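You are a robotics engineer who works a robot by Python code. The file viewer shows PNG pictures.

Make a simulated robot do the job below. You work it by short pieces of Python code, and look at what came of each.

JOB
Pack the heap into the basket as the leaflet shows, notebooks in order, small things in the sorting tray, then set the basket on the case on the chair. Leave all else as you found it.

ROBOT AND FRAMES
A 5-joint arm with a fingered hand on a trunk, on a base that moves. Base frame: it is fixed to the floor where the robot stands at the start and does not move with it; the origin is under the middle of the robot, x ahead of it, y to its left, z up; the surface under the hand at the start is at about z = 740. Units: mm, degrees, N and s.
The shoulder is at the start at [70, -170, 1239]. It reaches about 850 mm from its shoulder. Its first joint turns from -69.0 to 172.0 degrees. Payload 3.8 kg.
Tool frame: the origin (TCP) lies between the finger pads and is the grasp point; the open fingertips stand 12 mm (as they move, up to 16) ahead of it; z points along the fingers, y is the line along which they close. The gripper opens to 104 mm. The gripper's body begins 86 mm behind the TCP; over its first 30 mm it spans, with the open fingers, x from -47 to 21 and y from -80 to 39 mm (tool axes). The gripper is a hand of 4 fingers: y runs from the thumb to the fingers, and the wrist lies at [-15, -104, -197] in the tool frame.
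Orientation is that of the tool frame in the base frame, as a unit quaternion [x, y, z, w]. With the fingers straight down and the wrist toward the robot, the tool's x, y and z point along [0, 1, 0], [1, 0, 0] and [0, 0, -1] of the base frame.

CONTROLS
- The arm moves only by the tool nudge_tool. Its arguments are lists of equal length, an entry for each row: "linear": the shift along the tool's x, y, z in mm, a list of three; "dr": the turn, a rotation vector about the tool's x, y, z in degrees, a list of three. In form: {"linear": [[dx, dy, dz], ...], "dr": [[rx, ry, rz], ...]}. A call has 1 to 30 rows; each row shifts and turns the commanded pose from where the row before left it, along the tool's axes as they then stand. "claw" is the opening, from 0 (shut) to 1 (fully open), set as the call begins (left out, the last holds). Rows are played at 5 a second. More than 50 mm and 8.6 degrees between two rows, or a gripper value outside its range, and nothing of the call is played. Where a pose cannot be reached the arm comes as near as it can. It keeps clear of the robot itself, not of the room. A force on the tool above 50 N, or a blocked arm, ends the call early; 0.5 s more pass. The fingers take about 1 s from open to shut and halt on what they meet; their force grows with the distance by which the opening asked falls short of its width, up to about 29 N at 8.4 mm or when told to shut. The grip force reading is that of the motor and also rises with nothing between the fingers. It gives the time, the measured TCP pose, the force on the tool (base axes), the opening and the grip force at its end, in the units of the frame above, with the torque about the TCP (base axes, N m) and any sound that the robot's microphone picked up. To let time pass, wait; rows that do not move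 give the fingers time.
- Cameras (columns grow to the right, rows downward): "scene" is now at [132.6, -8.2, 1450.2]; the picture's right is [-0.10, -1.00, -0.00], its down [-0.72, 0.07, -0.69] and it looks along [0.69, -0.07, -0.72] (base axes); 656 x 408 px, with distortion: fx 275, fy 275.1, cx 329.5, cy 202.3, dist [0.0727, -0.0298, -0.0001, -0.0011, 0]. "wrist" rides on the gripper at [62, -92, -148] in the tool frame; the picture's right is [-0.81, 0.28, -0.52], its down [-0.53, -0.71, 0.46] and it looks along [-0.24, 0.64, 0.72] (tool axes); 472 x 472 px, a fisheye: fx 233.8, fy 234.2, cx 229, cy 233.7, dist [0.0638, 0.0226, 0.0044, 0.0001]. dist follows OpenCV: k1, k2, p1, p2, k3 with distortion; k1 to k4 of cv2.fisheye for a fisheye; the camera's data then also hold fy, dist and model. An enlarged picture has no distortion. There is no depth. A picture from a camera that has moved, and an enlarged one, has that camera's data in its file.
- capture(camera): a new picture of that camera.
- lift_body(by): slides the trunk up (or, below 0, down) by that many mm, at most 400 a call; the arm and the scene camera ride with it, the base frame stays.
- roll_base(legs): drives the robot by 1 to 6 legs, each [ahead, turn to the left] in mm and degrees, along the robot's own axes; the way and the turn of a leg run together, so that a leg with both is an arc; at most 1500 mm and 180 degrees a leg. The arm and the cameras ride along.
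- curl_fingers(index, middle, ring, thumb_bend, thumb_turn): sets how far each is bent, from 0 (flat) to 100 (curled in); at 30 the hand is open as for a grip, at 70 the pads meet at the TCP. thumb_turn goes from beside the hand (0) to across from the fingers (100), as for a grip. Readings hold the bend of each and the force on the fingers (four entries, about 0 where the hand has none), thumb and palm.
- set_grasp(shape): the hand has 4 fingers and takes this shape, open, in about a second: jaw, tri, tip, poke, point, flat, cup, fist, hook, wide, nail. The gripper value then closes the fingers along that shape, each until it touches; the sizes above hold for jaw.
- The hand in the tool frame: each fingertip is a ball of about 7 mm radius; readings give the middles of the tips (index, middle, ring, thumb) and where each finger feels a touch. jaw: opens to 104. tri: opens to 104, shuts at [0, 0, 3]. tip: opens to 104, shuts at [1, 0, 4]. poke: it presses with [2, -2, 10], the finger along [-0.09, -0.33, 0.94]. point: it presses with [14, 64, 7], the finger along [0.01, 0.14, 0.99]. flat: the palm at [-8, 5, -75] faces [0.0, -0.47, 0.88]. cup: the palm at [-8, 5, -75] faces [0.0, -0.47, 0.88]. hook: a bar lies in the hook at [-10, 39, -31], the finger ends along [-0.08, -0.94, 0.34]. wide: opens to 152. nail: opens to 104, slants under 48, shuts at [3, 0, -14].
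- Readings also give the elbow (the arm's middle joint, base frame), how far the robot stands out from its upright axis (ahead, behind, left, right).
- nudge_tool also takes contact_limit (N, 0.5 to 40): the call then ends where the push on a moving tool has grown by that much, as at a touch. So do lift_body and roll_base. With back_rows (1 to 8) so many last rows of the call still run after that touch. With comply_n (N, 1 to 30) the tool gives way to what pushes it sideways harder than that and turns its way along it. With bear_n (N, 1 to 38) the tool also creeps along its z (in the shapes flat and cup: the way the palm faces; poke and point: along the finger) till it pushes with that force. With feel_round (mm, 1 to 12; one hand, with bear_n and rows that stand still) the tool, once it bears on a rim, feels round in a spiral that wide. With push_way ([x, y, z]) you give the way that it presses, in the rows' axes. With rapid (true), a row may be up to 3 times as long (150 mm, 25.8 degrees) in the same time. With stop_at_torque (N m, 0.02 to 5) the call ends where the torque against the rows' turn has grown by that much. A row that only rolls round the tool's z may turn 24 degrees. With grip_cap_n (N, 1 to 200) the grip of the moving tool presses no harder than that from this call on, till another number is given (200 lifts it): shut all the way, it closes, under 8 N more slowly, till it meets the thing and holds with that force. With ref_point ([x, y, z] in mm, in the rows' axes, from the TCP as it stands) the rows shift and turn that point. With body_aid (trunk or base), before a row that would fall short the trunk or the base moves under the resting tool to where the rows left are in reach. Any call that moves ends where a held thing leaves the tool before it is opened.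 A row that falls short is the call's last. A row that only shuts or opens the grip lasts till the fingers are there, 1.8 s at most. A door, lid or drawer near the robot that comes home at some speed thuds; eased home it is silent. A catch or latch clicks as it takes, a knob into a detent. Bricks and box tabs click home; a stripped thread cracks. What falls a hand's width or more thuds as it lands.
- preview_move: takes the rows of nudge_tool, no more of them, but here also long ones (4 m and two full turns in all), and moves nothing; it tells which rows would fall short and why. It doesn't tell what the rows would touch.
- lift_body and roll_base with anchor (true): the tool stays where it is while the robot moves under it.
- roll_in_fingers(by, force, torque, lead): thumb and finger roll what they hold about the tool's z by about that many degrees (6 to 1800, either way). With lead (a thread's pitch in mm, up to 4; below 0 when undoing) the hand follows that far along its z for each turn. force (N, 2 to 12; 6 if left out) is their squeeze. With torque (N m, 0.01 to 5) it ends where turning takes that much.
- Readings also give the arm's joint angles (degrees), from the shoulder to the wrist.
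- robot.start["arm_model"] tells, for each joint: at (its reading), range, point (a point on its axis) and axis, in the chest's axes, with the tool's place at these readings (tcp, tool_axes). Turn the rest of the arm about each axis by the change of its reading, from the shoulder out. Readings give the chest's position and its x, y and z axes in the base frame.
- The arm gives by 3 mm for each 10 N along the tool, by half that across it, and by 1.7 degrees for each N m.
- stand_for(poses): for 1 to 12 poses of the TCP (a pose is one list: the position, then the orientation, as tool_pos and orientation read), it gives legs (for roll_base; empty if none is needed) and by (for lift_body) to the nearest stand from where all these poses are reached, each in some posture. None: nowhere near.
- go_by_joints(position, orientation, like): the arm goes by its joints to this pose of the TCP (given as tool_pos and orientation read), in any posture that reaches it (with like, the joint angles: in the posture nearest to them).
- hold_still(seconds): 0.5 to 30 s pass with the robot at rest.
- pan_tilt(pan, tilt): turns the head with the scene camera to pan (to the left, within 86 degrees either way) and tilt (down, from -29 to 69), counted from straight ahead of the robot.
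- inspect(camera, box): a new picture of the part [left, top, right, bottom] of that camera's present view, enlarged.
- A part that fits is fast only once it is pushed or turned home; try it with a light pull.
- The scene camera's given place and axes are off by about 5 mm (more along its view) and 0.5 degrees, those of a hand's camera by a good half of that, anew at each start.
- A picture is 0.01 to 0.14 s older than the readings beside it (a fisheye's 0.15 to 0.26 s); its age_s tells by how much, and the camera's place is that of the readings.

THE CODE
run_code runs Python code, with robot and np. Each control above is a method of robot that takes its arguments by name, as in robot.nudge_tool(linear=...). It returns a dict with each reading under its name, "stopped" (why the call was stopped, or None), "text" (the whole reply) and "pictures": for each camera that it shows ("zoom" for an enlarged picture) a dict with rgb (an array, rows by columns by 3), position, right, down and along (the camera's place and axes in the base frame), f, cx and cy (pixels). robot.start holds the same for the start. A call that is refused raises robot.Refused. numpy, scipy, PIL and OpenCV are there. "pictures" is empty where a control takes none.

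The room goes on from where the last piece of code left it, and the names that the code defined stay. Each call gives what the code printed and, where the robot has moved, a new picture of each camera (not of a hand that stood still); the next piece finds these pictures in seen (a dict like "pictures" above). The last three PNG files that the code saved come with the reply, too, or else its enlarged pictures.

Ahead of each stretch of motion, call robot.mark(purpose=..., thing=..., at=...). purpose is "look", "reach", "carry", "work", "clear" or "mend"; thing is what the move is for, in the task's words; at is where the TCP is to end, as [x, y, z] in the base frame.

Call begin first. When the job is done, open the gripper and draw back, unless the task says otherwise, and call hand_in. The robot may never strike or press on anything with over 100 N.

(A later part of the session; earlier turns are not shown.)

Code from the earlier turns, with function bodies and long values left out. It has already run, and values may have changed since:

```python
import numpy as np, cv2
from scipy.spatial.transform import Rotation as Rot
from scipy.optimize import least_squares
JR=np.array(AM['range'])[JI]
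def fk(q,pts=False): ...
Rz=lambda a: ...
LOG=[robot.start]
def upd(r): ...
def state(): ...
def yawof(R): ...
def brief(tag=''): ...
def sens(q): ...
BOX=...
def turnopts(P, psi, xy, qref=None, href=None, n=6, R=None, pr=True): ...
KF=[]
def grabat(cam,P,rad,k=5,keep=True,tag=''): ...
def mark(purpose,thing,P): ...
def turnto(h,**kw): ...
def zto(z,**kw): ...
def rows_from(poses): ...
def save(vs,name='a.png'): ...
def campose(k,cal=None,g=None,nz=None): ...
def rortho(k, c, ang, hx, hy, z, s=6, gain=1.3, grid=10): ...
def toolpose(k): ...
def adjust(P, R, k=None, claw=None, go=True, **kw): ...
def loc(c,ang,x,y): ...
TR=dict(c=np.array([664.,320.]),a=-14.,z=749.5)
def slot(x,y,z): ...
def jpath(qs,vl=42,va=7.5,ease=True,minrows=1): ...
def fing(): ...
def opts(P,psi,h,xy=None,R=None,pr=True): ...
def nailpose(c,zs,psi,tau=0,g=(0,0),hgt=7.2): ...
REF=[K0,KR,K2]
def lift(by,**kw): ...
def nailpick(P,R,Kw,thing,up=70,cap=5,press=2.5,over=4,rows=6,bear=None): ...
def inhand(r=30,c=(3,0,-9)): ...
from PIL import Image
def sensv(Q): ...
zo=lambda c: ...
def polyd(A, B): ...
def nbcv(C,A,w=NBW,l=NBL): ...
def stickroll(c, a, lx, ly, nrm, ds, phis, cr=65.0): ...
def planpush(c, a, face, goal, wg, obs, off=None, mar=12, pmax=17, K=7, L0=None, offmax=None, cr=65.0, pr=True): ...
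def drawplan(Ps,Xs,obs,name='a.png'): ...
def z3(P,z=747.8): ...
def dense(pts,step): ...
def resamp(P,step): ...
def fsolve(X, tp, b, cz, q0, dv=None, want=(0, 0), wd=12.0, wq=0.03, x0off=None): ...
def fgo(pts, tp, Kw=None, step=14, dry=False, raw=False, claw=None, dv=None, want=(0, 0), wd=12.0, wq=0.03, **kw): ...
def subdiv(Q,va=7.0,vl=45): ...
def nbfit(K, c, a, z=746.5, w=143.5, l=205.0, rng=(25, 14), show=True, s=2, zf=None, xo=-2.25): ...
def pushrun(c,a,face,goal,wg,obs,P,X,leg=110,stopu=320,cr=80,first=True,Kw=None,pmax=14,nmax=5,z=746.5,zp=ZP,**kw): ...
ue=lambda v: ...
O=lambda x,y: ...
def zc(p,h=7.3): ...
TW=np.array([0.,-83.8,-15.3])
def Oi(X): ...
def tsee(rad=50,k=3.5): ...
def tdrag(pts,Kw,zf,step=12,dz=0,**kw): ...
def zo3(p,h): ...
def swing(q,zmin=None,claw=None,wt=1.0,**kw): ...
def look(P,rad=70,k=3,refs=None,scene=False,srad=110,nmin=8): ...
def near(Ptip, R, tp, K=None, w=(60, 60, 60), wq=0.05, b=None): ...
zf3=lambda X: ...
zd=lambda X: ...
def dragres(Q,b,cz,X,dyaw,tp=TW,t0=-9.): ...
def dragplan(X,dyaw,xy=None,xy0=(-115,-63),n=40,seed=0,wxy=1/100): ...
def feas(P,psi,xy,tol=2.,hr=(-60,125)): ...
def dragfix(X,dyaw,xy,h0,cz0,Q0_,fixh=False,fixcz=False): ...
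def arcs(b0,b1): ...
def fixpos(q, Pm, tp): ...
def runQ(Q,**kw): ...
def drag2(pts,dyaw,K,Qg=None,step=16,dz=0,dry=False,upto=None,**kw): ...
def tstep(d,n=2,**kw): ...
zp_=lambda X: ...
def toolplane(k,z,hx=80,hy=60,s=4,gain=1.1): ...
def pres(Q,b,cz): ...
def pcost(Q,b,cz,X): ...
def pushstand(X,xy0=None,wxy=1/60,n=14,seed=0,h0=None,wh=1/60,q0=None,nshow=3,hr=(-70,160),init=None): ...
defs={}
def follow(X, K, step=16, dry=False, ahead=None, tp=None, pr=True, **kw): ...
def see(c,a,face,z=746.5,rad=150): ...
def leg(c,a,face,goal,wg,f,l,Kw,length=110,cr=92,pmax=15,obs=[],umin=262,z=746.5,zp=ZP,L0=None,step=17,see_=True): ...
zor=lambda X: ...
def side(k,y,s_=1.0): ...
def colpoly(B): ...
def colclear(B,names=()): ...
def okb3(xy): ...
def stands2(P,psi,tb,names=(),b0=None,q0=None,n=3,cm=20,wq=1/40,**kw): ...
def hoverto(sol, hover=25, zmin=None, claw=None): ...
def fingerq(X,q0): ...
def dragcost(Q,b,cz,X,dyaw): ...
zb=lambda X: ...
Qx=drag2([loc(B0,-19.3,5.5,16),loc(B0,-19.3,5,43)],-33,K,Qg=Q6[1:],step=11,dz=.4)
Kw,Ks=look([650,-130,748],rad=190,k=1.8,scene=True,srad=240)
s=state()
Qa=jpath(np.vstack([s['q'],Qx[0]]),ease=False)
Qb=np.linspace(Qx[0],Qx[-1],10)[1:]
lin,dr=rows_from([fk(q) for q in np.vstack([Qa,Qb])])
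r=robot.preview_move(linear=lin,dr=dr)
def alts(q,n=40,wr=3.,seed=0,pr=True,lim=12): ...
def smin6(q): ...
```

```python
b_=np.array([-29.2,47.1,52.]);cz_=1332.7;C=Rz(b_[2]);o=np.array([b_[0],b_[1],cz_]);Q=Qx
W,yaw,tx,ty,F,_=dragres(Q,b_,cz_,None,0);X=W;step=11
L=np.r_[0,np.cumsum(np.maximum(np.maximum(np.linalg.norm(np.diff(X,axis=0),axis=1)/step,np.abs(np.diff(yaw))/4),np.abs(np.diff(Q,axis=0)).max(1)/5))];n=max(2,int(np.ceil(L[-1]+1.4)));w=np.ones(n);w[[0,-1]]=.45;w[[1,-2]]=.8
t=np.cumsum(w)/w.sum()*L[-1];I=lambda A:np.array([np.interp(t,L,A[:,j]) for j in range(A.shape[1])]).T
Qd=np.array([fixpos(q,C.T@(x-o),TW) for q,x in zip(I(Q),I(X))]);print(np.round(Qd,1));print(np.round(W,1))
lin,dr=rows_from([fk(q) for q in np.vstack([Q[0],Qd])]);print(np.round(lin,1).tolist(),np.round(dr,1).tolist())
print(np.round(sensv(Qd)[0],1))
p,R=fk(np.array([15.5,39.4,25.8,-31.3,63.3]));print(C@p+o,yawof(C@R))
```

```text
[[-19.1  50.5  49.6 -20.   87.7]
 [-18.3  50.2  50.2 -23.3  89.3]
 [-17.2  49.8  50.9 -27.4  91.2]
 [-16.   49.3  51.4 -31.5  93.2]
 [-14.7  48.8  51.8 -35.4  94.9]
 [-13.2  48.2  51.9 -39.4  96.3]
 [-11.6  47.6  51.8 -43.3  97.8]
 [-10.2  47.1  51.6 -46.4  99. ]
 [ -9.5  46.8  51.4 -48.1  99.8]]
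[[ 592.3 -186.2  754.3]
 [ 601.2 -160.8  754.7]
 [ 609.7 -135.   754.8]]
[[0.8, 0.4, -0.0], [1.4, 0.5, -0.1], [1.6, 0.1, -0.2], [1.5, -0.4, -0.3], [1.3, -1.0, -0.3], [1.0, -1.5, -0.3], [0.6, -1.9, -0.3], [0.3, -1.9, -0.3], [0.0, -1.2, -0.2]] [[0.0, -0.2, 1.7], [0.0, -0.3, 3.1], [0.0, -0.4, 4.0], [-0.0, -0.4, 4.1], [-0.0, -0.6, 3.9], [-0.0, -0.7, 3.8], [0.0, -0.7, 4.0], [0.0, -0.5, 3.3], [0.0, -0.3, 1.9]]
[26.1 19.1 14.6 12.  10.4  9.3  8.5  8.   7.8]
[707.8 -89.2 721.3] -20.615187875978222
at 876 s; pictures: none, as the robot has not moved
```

```python
import inspect as _ins
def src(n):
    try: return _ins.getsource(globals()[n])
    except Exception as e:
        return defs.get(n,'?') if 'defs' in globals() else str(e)
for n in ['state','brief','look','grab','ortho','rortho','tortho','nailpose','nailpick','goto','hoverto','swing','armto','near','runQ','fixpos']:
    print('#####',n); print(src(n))
```

```text
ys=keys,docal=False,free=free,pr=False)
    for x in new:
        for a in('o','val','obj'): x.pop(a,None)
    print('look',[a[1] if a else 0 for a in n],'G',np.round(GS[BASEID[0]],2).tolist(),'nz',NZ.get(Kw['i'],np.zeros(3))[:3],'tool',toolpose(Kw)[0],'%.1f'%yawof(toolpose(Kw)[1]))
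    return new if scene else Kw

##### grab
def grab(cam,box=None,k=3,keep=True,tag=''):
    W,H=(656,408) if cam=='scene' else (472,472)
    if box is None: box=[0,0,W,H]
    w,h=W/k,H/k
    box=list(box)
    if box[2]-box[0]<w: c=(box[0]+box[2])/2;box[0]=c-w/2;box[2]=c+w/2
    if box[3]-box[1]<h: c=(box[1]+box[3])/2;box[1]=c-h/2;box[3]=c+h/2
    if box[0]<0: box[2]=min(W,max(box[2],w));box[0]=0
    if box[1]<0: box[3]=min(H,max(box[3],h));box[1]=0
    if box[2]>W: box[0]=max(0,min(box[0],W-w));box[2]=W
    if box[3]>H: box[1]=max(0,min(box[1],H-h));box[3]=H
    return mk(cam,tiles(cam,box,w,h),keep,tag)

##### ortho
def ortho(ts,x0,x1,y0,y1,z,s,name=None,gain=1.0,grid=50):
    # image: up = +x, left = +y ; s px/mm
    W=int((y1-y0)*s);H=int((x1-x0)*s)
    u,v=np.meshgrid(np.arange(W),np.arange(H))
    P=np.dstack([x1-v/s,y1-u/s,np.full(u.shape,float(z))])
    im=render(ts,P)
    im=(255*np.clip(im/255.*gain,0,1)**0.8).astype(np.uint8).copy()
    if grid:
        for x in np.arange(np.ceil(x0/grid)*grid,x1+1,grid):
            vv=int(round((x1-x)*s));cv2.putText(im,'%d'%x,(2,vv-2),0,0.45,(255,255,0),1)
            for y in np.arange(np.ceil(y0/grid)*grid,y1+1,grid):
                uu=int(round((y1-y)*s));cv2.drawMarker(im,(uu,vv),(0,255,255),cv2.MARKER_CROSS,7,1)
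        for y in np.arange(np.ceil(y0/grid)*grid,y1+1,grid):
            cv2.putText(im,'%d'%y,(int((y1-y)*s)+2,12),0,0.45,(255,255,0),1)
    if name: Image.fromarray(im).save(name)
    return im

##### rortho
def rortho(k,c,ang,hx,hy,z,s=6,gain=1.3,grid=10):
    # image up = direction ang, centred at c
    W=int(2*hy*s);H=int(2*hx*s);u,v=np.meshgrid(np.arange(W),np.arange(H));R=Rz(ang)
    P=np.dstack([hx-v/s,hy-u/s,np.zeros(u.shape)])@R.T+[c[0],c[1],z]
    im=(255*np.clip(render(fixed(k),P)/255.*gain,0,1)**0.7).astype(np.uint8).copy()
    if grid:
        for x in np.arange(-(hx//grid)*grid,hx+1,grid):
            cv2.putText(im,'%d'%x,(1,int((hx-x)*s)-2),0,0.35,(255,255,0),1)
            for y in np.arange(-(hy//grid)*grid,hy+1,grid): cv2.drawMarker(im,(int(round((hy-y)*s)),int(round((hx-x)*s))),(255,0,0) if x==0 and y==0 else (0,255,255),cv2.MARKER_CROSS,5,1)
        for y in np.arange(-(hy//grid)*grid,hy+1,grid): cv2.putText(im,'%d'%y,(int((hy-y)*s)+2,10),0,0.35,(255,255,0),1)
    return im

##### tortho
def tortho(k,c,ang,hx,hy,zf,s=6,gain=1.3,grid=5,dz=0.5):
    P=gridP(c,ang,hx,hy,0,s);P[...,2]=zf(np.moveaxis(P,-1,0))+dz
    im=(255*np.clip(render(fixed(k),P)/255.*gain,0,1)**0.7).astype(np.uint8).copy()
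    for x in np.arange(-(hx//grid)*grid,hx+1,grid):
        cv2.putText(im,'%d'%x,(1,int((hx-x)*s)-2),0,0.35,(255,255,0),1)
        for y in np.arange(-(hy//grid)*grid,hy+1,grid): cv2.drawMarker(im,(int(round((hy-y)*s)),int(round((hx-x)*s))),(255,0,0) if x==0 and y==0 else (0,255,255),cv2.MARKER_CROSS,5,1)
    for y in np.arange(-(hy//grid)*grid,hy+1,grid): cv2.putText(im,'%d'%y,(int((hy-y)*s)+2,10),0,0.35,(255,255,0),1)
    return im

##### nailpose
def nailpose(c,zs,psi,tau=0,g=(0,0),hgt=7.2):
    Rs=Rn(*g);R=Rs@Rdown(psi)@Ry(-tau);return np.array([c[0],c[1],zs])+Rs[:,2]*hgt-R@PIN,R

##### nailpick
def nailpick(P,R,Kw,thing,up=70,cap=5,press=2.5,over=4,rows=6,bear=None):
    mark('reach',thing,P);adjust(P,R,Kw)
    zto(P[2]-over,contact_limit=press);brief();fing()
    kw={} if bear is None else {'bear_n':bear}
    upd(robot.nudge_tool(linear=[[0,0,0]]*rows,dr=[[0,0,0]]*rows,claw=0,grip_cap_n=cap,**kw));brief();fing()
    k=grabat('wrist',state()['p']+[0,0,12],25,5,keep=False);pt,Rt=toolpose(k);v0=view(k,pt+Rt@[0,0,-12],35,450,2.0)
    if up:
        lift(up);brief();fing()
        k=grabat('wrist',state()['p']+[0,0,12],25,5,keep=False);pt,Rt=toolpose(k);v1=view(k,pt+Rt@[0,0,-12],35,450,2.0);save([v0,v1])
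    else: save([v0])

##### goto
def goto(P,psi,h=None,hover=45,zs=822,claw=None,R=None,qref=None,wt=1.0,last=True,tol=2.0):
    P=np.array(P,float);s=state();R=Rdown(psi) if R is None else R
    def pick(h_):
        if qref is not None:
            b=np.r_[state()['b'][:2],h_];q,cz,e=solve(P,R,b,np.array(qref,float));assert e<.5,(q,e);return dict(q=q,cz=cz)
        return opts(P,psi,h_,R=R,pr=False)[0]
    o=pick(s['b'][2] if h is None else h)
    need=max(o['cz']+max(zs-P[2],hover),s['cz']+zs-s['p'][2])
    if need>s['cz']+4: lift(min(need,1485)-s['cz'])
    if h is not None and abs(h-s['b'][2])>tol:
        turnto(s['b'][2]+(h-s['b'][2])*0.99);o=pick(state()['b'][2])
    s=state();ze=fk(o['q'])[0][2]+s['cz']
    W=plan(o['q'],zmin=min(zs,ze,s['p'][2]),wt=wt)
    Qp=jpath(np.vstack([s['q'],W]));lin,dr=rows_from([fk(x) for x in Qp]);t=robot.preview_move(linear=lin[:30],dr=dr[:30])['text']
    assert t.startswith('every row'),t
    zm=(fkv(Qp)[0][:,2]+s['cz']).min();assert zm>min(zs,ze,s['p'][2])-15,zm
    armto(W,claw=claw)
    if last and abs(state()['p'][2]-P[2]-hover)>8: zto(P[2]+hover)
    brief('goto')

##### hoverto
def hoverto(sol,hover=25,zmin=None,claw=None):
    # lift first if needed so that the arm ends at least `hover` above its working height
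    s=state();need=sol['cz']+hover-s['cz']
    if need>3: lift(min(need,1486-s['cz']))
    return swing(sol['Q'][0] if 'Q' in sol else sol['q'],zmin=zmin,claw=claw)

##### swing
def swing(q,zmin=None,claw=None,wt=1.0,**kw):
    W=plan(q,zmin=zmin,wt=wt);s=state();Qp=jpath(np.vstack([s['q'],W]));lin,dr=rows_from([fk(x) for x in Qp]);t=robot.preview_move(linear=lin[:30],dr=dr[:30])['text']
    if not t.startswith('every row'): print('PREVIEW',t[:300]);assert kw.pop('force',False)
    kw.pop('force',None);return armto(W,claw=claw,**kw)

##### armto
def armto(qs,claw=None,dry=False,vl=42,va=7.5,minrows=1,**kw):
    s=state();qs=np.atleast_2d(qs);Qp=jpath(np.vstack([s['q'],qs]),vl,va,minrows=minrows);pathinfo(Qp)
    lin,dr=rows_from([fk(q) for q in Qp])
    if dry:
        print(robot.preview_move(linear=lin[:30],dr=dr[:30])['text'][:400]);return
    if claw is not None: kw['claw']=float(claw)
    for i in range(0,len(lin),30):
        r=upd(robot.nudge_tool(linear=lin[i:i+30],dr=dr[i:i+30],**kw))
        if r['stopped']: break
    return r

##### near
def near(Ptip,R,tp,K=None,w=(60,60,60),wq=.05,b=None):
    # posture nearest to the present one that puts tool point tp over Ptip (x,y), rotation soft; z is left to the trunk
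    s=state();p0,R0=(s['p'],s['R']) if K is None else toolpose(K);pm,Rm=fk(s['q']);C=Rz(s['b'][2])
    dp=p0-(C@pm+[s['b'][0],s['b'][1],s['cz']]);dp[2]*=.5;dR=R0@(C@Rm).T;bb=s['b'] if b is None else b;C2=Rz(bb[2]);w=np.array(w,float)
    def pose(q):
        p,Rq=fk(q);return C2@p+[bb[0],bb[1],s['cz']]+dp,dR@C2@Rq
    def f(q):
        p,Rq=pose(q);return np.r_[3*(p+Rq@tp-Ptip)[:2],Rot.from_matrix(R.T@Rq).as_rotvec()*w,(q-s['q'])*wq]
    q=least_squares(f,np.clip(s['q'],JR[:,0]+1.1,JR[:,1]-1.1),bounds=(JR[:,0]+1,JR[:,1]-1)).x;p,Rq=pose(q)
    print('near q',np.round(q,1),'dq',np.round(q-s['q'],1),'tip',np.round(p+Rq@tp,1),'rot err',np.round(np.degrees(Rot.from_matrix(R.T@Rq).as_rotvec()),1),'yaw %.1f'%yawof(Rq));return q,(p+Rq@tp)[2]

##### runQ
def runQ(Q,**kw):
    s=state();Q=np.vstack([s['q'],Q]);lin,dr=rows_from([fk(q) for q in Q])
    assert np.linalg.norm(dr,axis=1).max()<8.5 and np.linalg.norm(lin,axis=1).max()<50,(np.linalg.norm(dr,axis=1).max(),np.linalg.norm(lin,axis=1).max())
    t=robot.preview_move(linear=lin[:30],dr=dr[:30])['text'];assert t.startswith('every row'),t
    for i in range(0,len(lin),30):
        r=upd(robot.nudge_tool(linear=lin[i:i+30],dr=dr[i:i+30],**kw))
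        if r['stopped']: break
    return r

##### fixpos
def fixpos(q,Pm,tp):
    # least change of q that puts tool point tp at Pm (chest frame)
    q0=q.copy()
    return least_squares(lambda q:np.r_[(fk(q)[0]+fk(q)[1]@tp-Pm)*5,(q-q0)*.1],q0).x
at 876 s; pictures: none, as the robot has not moved
```

```python
brief();fing()
c=robot.capture(camera='scene');Image.fromarray(c['pictures']['scene']['rgb']).resize((1312,816)).save('s.png')
c=robot.capture(camera='wrist');Image.fromarray(c['pictures']['wrist']['rgb']).resize((944,944)).save('w.png')
Kw,Ks=look([640,-170,746],rad=130,k=3,scene=True,srad=200)
save([rortho(Ks,(640,-190),0,200,200,746.5,s=2,grid=50),rortho(Kw,(640,-190),0,200,200,746.5,s=2,grid=50)],'a.png')
```

```text
stop: None p [709.9 -86.9 788.9] yaw -20.5 z [ 0.4 -6.3] b [-28.2  47.4  52.1] cz 1400.3 q [ 15.5  39.4  25.8 -31.3  63.3] F [0.3, 0.2, -0.3] w 152.1 gf 0.1 
  ff [0.0, 0.1, 0.0, 0.0, 0.0, 0.1] touch None tips [6.0, 81.4, -13.6] [0.6, -82.6, -14.3]
look [31, 0, 15, 17, 0, 0] G [1.89, -0.27, 0.04] nz [0.7 0.1 1.1] tool [710.6 -88.2 788.8] -20.5
at 876 s; pictures: s.png, w.png, a.png
```

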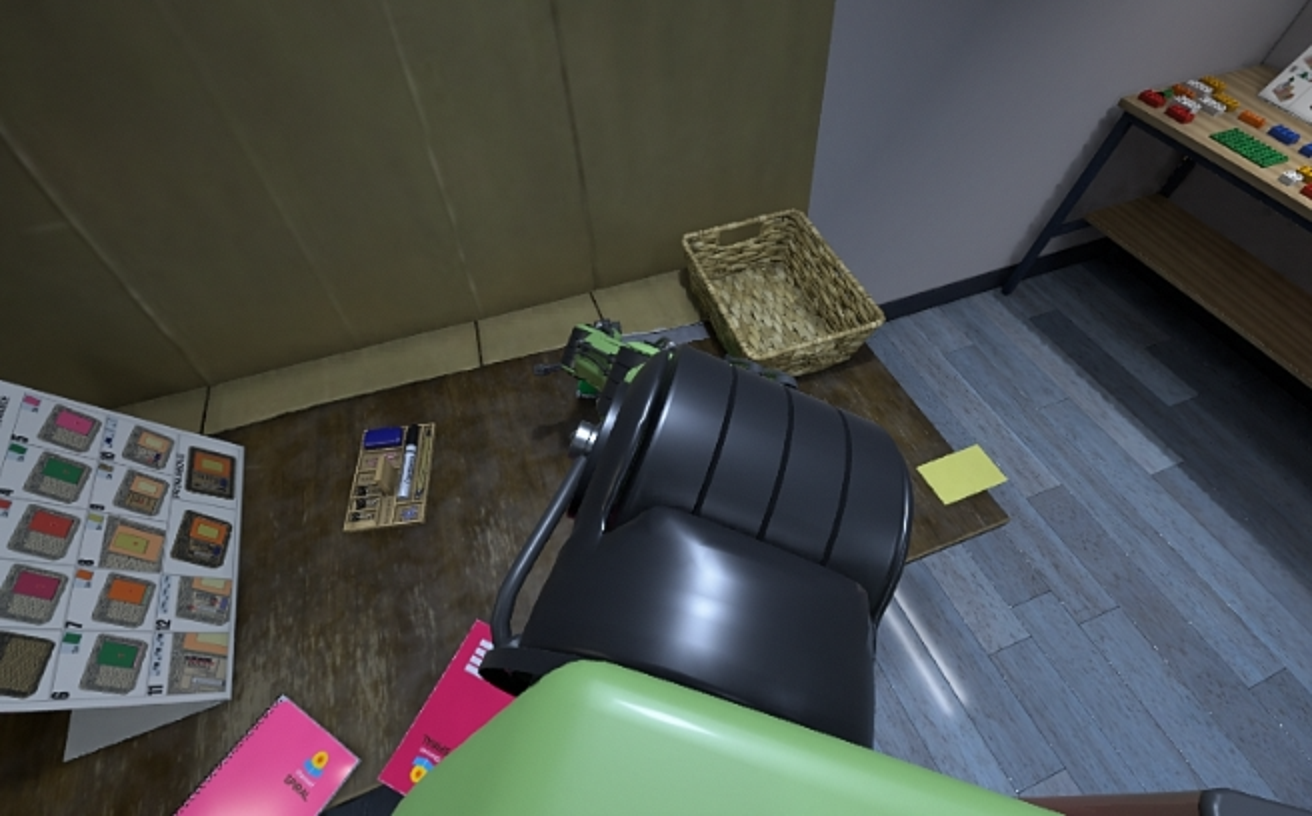

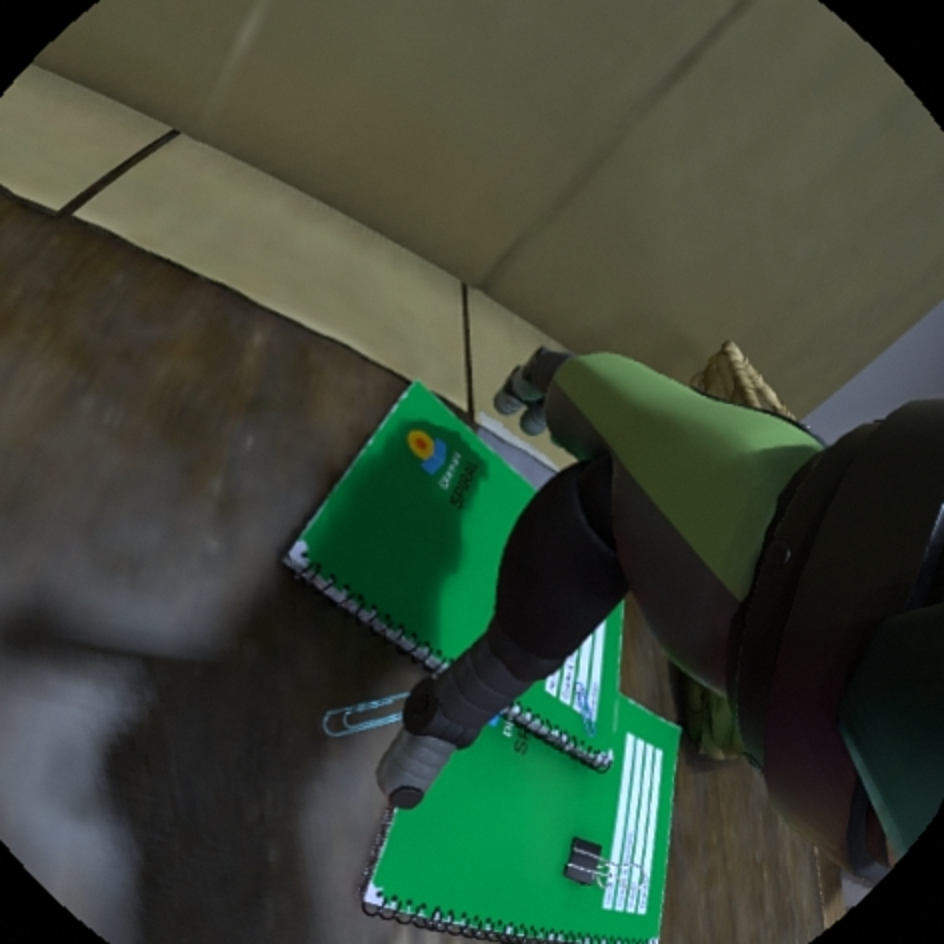

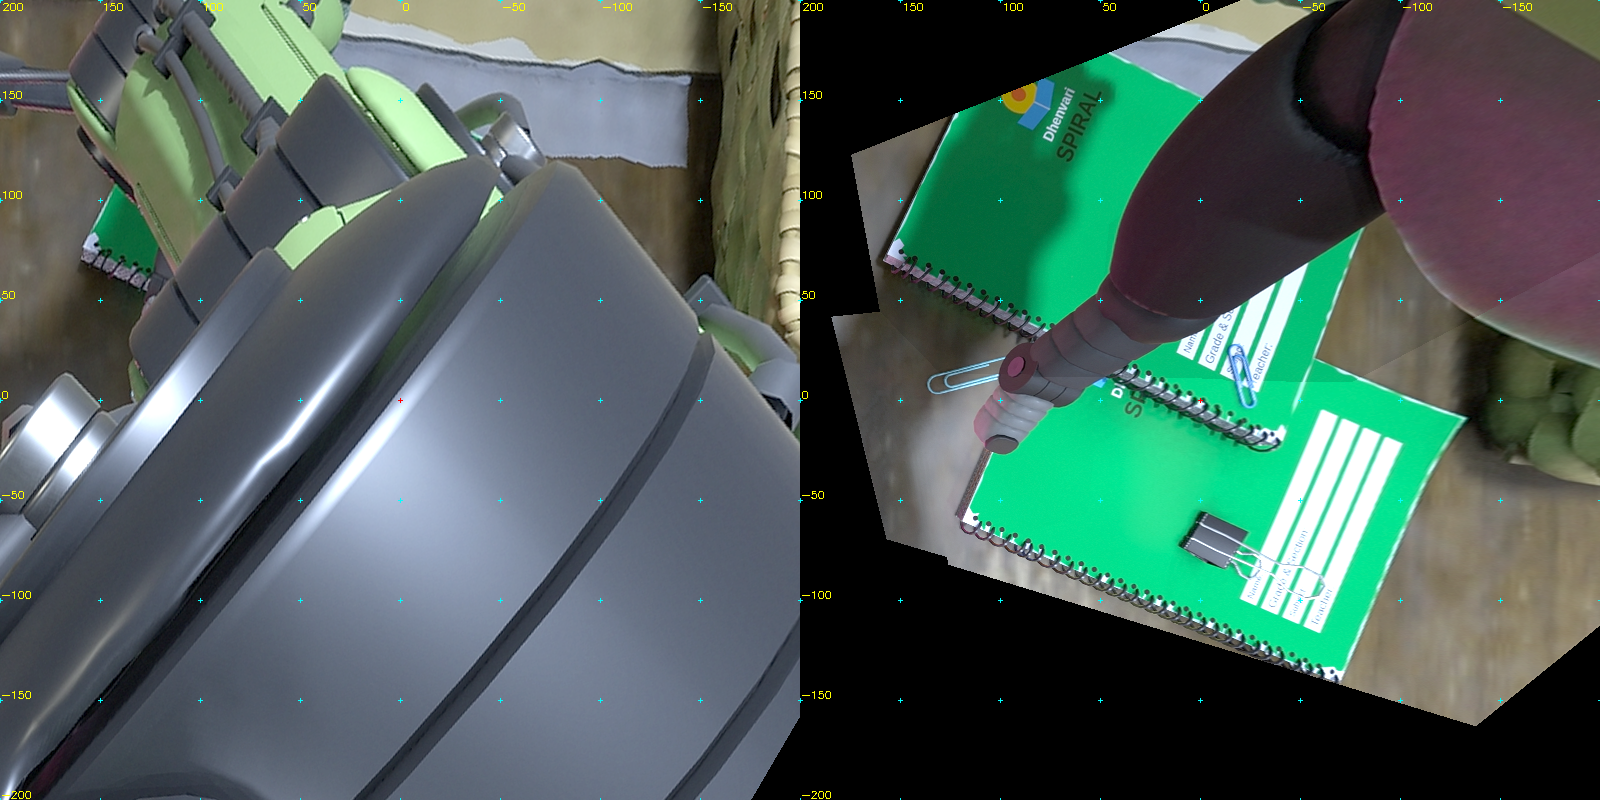

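```python
K=grabat('wrist',[565,-210,750],45,5.5)
save([rortho(K,(568,-205),-25,45,60,752,s=7,grid=10)],'a.png')
K2=grabat('wrist',[652,-208,752],40,5.5)
save([rortho(K2,(652,-208),-25,45,60,753,s=7,grid=10)],'b.png')
for h in range(20,70,5): opts([570,-197,742],-25,h,R=nailpose((570,-197),746.5,-25,15,hgt=9.2)[1])
print(BOX)
```

```text
h20 [  15   35  106 -102   37] cz1085 mg13 s11/55 cl17
  h25 [  3  37  97 -87  47] cz1184 mg28 s7/34 cl108
  h30 [ -3  39  89 -76  56] cz1245 mg39 s6/29 cl139
  h35 [ -8  40  81 -68  62] cz1292 mg47 s6/27 cl139
  h40 [-11  40  73 -61  69] cz1330 mg54 s7/26 cl139
  h45 [-14  40  65 -54  74] cz1361 mg52 s8/26 cl139
  h50 [-15  40  56 -47  79] cz1387 mg51 s10/26 cl139
  h55 [-16  39  47 -40  83] cz1409 mg45 s12/25 cl139
{'desk': ([220, -620, 700], [1000, 790, 745]), 'wall': ([975, -700, 740], [1100, 800, 2000]), 'leaf': ([395, 553, 740], [835, 760, 880]), 'leaf2': ([395, 620, 740], [835, 760, 1005]), 'cab': ([-820, 780, 0], [1200, 1300, 1500]), 'fin': ([615, 300, 740], [680, 335, 800]), 'basket': ([555, -590, 740], [930, -295, 890])}
at 876 s; pictures: a.png, b.png
```

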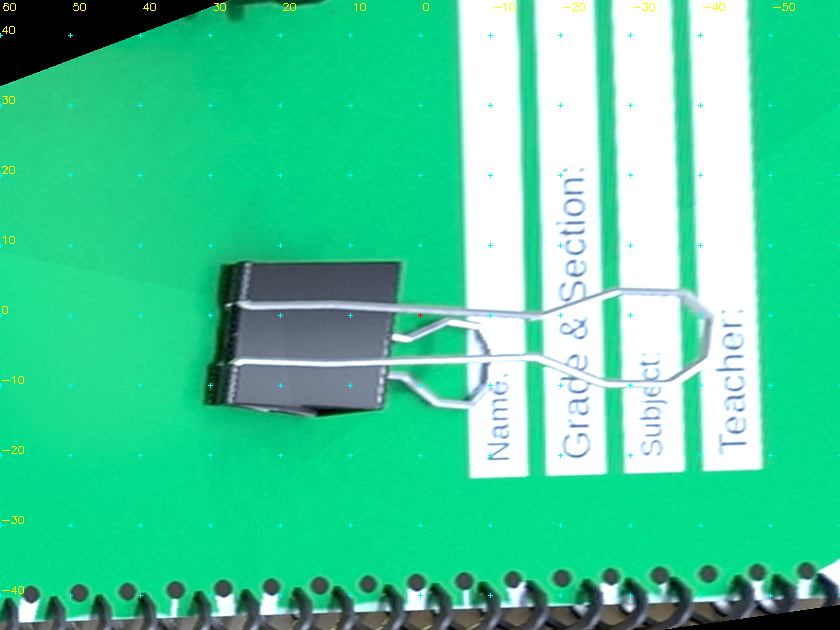

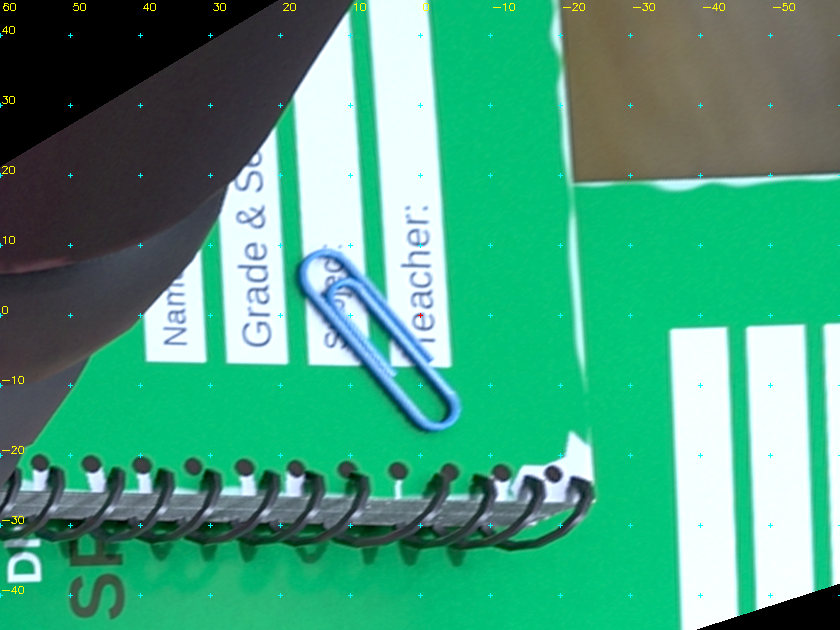

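```python
cB=loc((568,-205),-25,-3.2,17);print(cB)
P,R=nailpose(cB,746.5,-26,15,hgt=9.2);print(P)
mark('reach','binder clip',P)
upd(robot.set_grasp(shape='nail'));brief();fing()
HELD=[]
o=opts(P,-26,state()['b'][2],R=R)[0]
hoverto(o,hover=45,zmin=785,claw=0.32);brief();fing()
Kw=look(np.r_[cB,750],rad=45,k=4)
save([rortho(Kw,cB,-26,35,50,751,s=8,grid=5)],'a.png')
```

```text
[ 572.3 -188.2]
[ 570.5 -194.3  742.9]
 stop: None p [710.5 -86.8 788.8] yaw -20.5 z [ 0.3 -6.2] b [-27.9  48.   52.1] cz 1400.2 q [ 15.3  39.4  26.3 -31.6  63.4] F [0.0, -0.3, -0.5] w 91.4 gf 0.0 
  ff [0.0, 0.0, 0.0, 0.1, 0.1, 0.1] touch None tips [0.0, 59.0, 1.5] [2.0, -59.9, 0.5]
  h52 [-15  40  52 -45  81] cz1398 mg50 s11/25 cl140
rows 6 z 788..832 tilt max 15 clear (51, 'desk', 11)
 stop: None p [ 572.4 -195.1  787.8] yaw -26.1 z [ -6.6 -13.3] b [-26.6  46.7  52.1] cz 1442.7 q [-14.8  39.5  52.  -45.2  80.9] F [-0.5, 0.9, 0.0] w 29.9 gf 0.1 
  ff [0.1, 0.1, 0.0, 0.0, 0.0, 0.0] touch None tips [3.3, 17.6, -16.2] [2.1, -21.2, -16.0]
look [0, 0, 0] G [1.89, -0.27, 0.04] nz [0. 0. 0.] tool [ 573.3 -194.   788.1] -26.1
at 881 s; pictures: scene, wrist, a.png
```

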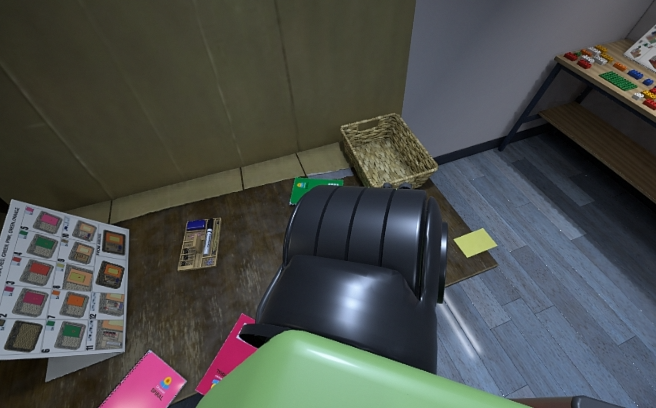

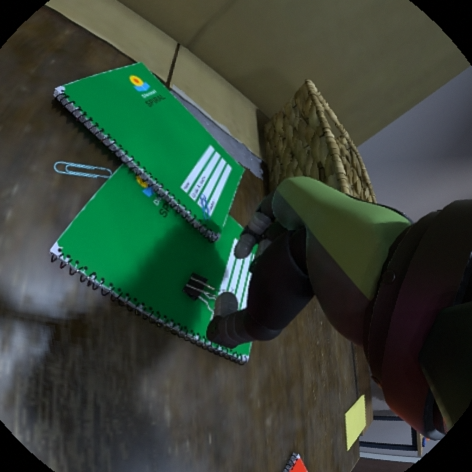

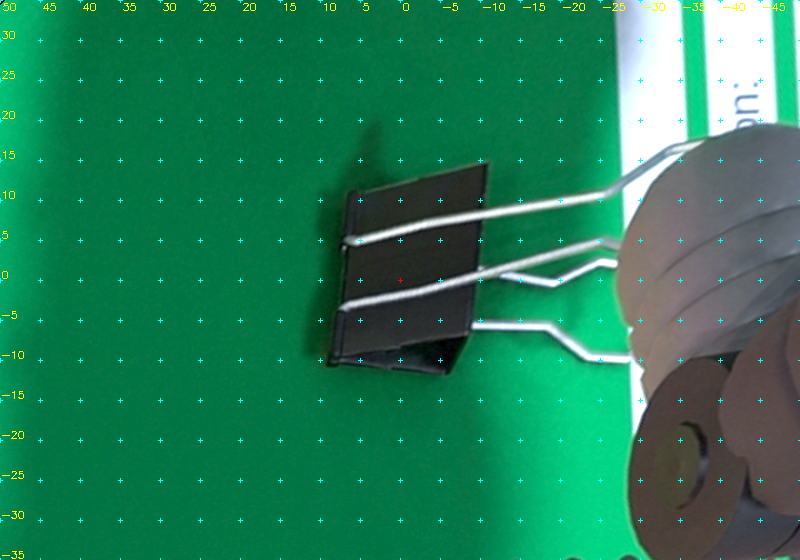

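```python
cB2=loc(cB,-26,0.2,-1.0)
P,R=nailpose(cB2,746.5,-31,15,hgt=9.2)
nailpick(P,R,Kw,'binder clip',up=75,cap=5)
```

```text
adjust [ -3.6  -1.1 -45.1] rot [ 0.   0.1 -4.9] dq [ 2.8 -1.1 -3.6 -1.6  1.9] dz -6.9 e 0.00
rows 3 z 781..788 tilt max 15 clear (44, 'desk', 12)
 stop: the force on the tool changed by as much as was asked; the commanded pose is now the measured one p [ 568.1 -195.9  742.2] yaw -30.9 z [ -7.7 -12.7] b [-26.4  46.9  52.1] cz 1405.2 q [-12.   38.5  48.4 -46.6  82.8] F [0.0, 0.2, 0.8] w 33.2 gf 0.1 
  ff [0.9, 0.0, 0.0, 0.1, 0.1, 0.0] touch [[5.2, 19.3, -7.6], None, None, None] tips [1.7, 23.7, -14.2] [1.0, -25.2, -14.6]
 stop: None p [ 568.  -195.6  742.4] yaw -31.0 z [ -7.5 -12.7] b [-26.7  47.1  52.1] cz 1405.2 q [-12.   38.5  48.5 -46.7  82.8] F [0.7, 0.8, 1.6] w 16.2 gf 2.8 
  ff [5.9, 0.0, 0.1, 0.0, 4.6, 0.0] touch [[2.6, 10.0, -11.1], None, None, [2.1, -11.4, -13.6]] tips [3.2, 15.3, -14.1] [2.7, -16.4, -15.0]
 stop: None p [ 567.7 -194.8  816.9] yaw -30.9 z [ -7.7 -12.7] b [-27.5  46.9  52.1] cz 1479.3 q [-12.   38.5  48.6 -46.8  82.8] F [-0.1, 0.6, 0.2] w 16.1 gf 2.3 
  ff [3.8, 0.1, 0.0, 0.1, 4.0, 0.1] touch [[2.8, 10.0, -12.8], None, None, [2.4, -10.7, -14.2]] tips [3.6, 15.2, -13.7] [1.5, -17.7, -14.7]
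at 889 s; pictures: scene, wrist, a.png
```

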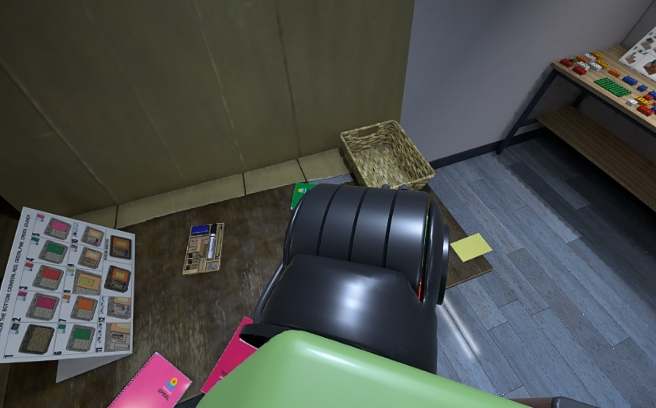

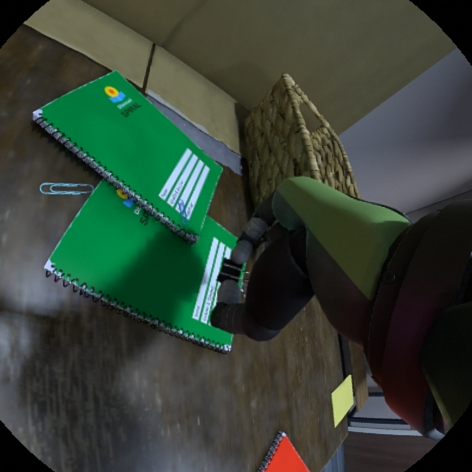

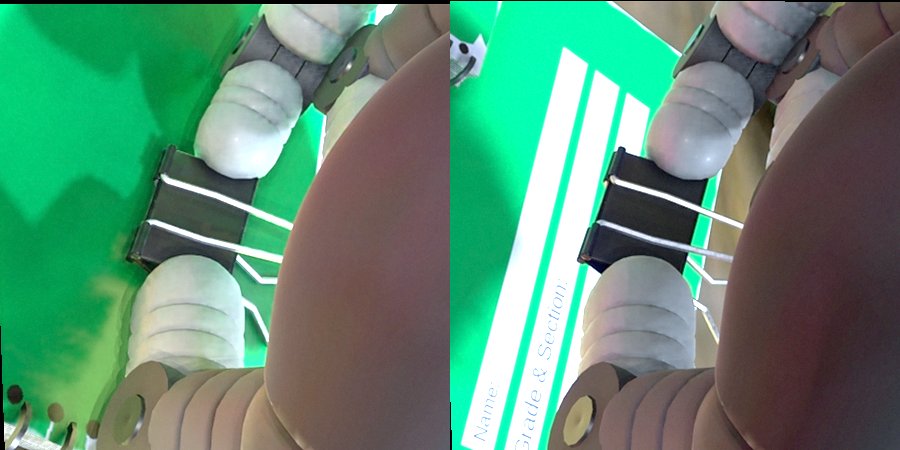

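```python
pl=slot(3.5,39.5,0)
P,R=nailpose(pl,742.5,TR['a'],15,hgt=9.2);print(P)
for h in range(60,92,4): opts(P,TR['a'],h,R=R)
print([ (k['i'],k.get('tag')) for k in REF])
ks=[k for k in KF.values()] if isinstance(KF,dict) else KF
print(len(ks))
cand=[]
for k in ks:
    try:
        p,_=campose(k)
        if k['cam']=='wrist' and np.hypot(*(p[:2]-TR['c']))<200: cand.append((k['i'],np.round(p)))
    except Exception as e: pass
print(cand[-10:])
```

```text
[674.2 349.5 738.9]
  h80 [ 28  46  59 -94  64] cz1129 mg21 s8/43 cl101
  h84 [ 25  45  43 -79  69] cz1212 mg36 s6/22 cl101
  h88 [ 26  45  29 -68  71] cz1253 mg27 s6/15 cl101
[(0, 'start'), (26, 's'), (2, 'left')]
202
[(99, array([639., 428., 970.])), (101, array([639., 428., 970.])), (121, array([509., 383., 923.])), (122, array([510., 379., 957.])), (135, array([643., 428., 985.])), (136, array([642., 428., 974.])), (174, array([607., 196., 906.])), (180, array([510., 252., 899.])), (181, array([623., 193., 885.])), (182, array([602., 167., 860.]))]
at 889 s; pictures: none, as the robot has not moved
```

```python
Ks=grabat('scene',np.r_[TR['c'],745],120,5.5)
save([rortho(Ks,TR['c'],TR['a'],115,75,749.5,s=4,grid=10),rortho(KF[136],TR['c'],TR['a'],115,75,749.5,s=4,grid=10)],'a.png')
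o=turnopts(P,TR['a'],state()['b'][:2],R=R)
P2,R2=nailpose(pl,742.5,TR['a'],8,hgt=9.2)
for h in range(70,92,3): opts(P2,TR['a'],h,R=R2)
```

```text
c0.2 h83 [ 25.  45.  49. -84.  68.] cz1189 mg31 [ 6. 26.] (101, 'leaf', 7)
  c0.2 h83 [ 25.  45.  48. -83.  68.] cz1190 mg32 [ 6. 26.] (101, 'leaf', 7)
  c0.3 h88 [ 26.  45.  30. -69.  71.] cz1250 mg28 [ 6. 15.] (101, 'leaf', 7)
  c0.4 h81 [ 26.  45.  54. -89.  66.] cz1160 mg26 [ 6. 33.] (101, 'leaf', 7)
  h76 [ 27  43  64 -91  66] cz1131 mg24 s9/44 cl117
  h79 [ 24  42  52 -79  71] cz1201 mg36 s7/23 cl122
  h82 [ 24  42  42 -70  74] cz1244 mg40 s7/17 cl122
  h85 [ 25  42  31 -62  75] cz1273 mg29 s8/13 cl122
  h88 [ 27  43  20 -55  76] cz1290 mg18 s8/11 cl122
  h91 [ 30  45   9 -48  76] cz1296 mg7 s7/12 cl122
at 889 s; pictures: a.png
```

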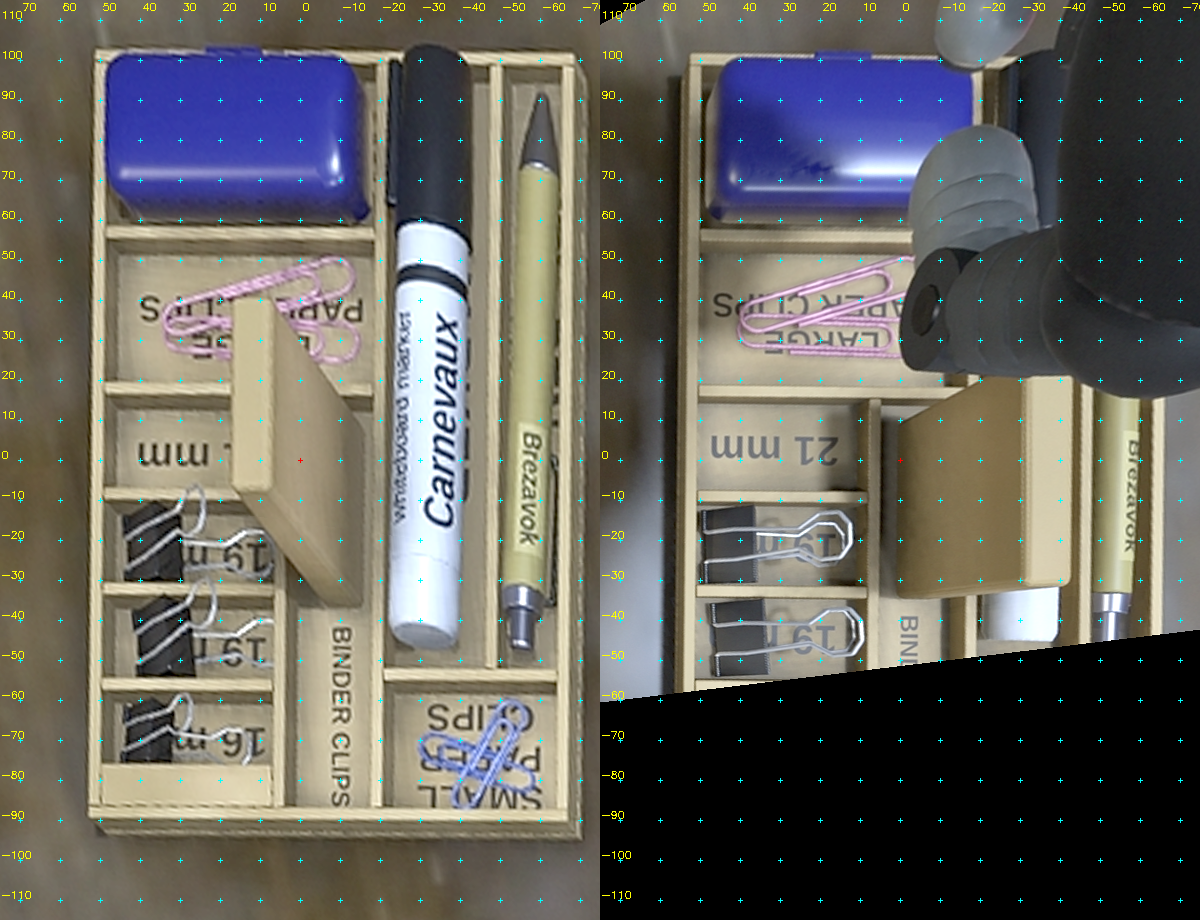

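```python
mark('carry','binder clip',P+[0,0,8])
turnto(85.5);brief()
o=opts(P,TR['a'],state()['b'][2],R=R)[0]
swing(o['q'],zmin=815);brief()
zto(790);brief();fing()
Kw,Ks=look(np.r_[pl[:2],745],rad=70,k=4,scene=True,srad=200)
save([rortho(Kw,pl[:2],TR['a'],50,50,749.5,s=7,grid=5)],'a.png')
save([inhand(35,(0,0,-12)),toolplane(Kw,-10,40,30,s=450/80)[:450]],'b.png')
```

```text
stop: None p [602.1 180.  817.8] yaw 3.1 z [  0.9 -14.8] b [-27.6  46.9  86.1] cz 1479.3 q [-12.2  38.5  48.9 -47.   82.9] F [0.3, -0.3, -0.7] w 16.1 gf 3.5 
  h86 [ 26  45  35 -73  70] cz1237 mg33 s6/18 cl101
rows 8 z 818..981 tilt max 16 clear (82, 'desk', 12)
 stop: None p [675.9 349.  978.8] yaw -13.7 z [ -3.5 -14.3] b [-27.6  47.2  86.1] cz 1479.3 q [ 25.7  44.7  35.  -72.6  70.5] F [-0.8, 0.4, -0.1] w 16.1 gf 3.2 
 stop: None p [675.2 350.2 790.8] yaw -13.6 z [ -3.6 -14.4] b [-27.4  47.7  86.1] cz 1290.0 q [ 25.7  44.7  35.  -72.6  70.3] F [-0.1, -0.6, -0.2] w 16.1 gf 2.9 
  ff [3.4, 0.1, 0.0, 0.0, 3.4, 0.0] touch [[3.2, 10.1, -13.7], None, None, [2.3, -11.5, -15.2]] tips [3.6, 15.2, -13.7] [1.5, -17.7, -14.7]
look [8, 210, 8, 189, 7, 176] G [1.97, -0.26, -0.37] nz [ 0.3  0.2 -0.2] tool [676.8 346.1 791.4] -14.1
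at 897 s; pictures: scene, wrist, a.png, b.png
```

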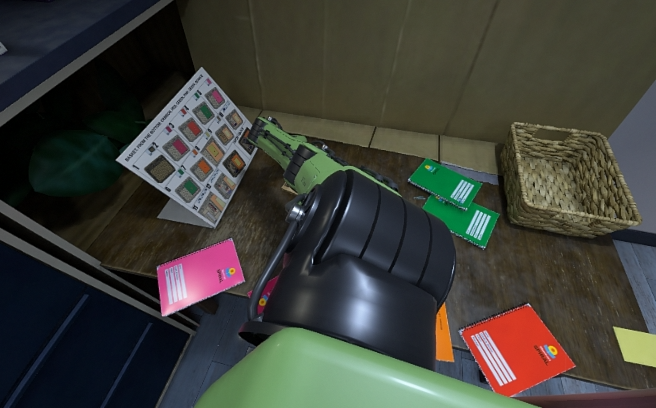

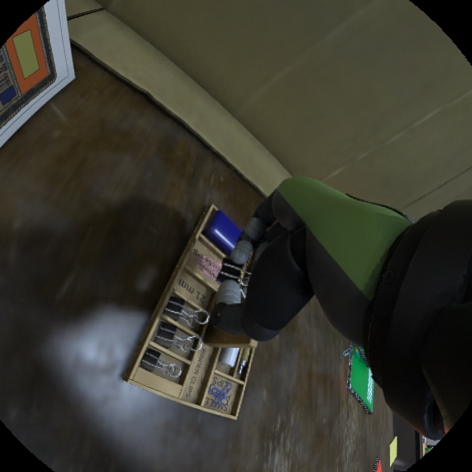

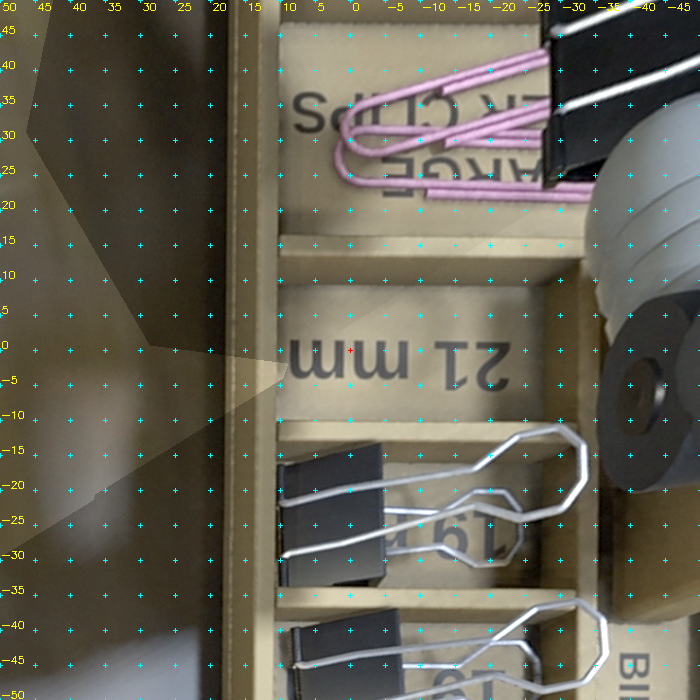

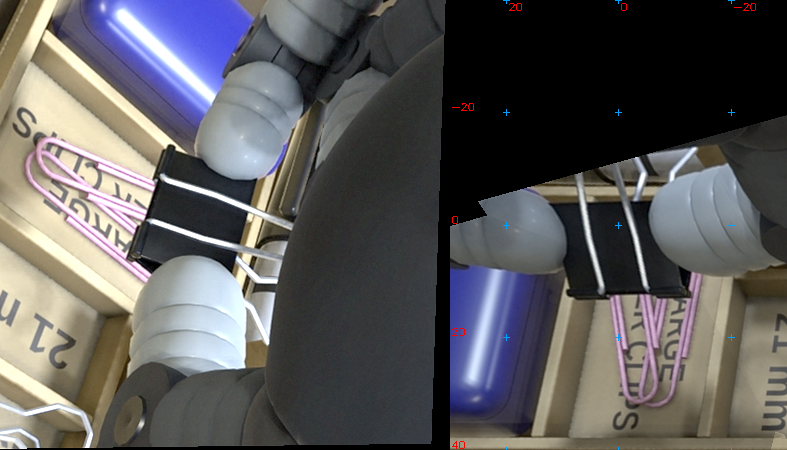

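```python
JAW=np.array([12.5,-1.7,-10.])
tj=loc(pl,TR['a'],1.5,9.3)
Pn=np.r_[tj,0]-R@JAW;Pn[2]=765;print(Pn)
adjust(Pn,R,Kw)
zto(760);brief()
Kw=look(np.r_[pl[:2],745],rad=55,k=4.5);pt,Rt=toolpose(Kw);j=pt+Rt@JAW;print('jaw',Rz(-TR['a'])@(j-np.r_[pl[:2],0]))
save([rortho(Kw,pl[:2],TR['a'],40,45,749.5,s=7,grid=5),rortho(Kw,pl[:2],TR['a'],40,45,j[2],s=7,grid=5)],'a.png')
```

```text
[676.6 349.8 765. ]
adjust [ -0.2   3.8 -26.1] rot [-0.2 -0.1  0.5] dq [-0.1  0.2  1.4 -1.2 -0.5] dz 5.9 e 0.00
rows 2 z 791..797 tilt max 15 clear (10, 'fin', 11)
 stop: None p [676.7 349.2 760. ] yaw -13.5 z [ -3.5 -14.4] b [-27.2  47.7  85.7] cz 1252.6 q [ 25.7  44.8  36.5 -73.7  69.8] F [0.0, -0.5, 0.0] w 16.1 gf 3.4 
look [0, 0, 0] G [1.97, -0.26, -0.37] nz [0. 0. 0.] tool [677.4 349.4 760.7] -13.5
jaw [  2.5   9.  767.2]
at 898 s; pictures: scene, wrist, a.png
```

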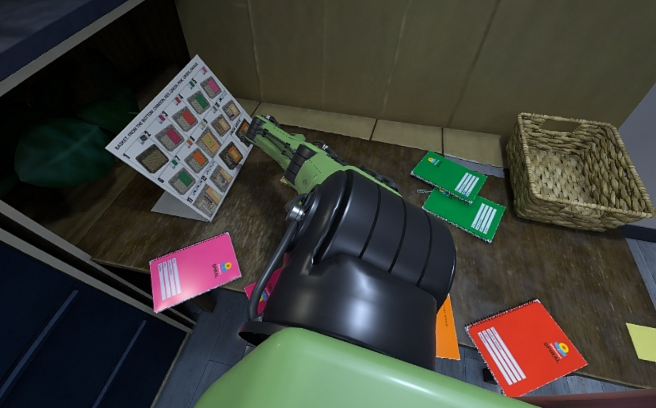

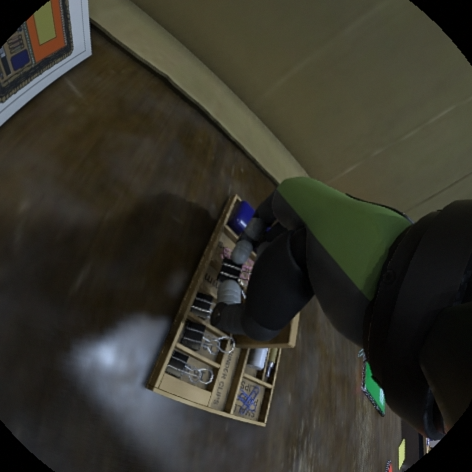

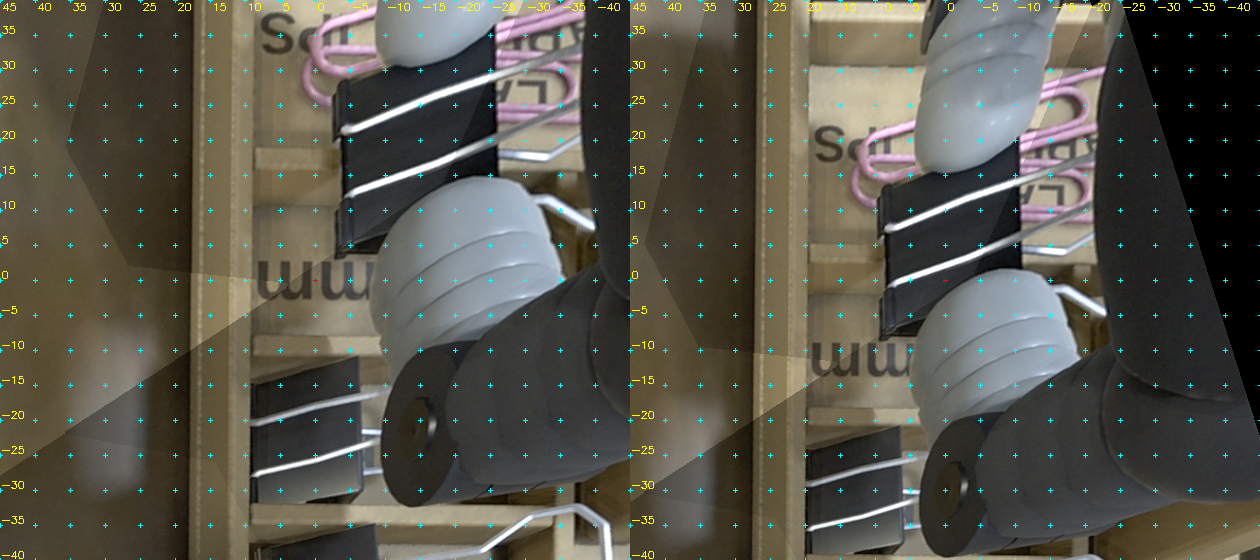

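```python
d=Rz(TR['a'])@[1.7,-1.0,0]
adjust(np.r_[pt[:2],state()['p'][2]]+d,R,Kw)
zto(742,contact_limit=1.5);brief();fing()
Kw=look(np.r_[pl[:2],745],rad=45,k=5);pt,Rt=toolpose(Kw);j=pt+Rt@JAW;print('jaw',Rz(-TR['a'])@(j-np.r_[pl[:2],0]))
save([rortho(Kw,pl[:2],TR['a'],40,45,749.5,s=9,grid=5)],'a.png')
```

```text
adjust [ 1.4 -1.4 -0.4] rot [-0.1  0.1 -0.1] dq [ 0.2  0.1 -0.5  0.2 -0.2] dz 0.4 e 0.00
rows 2 z 760..760 tilt max 15 clear (5, 'fin', 11)
 stop: the force on the tool changed by as much as was asked; the commanded pose is now the measured one p [680.5 348.3 744.9] yaw -13.5 z [ -3.5 -14.5] b [-26.4  47.   85.7] cz 1238.2 q [ 26.2  45.1  35.6 -73.3  69.3] F [0.4, -0.4, 1.1] w 16.7 gf 3.1 
  ff [3.5, 0.0, 0.1, 0.1, 3.9, 0.1] touch [[2.9, 10.0, -12.7], None, None, [1.4, -12.1, -13.3]] tips [3.2, 15.0, -14.1] [2.7, -16.3, -14.7]
look [0, 0, 0] G [1.97, -0.26, -0.37] nz [0. 0. 0.] tool [680.1 348.5 745.7] -13.5
jaw [  5.3   8.9 752.1]
at 901 s; pictures: scene, wrist, a.png
```

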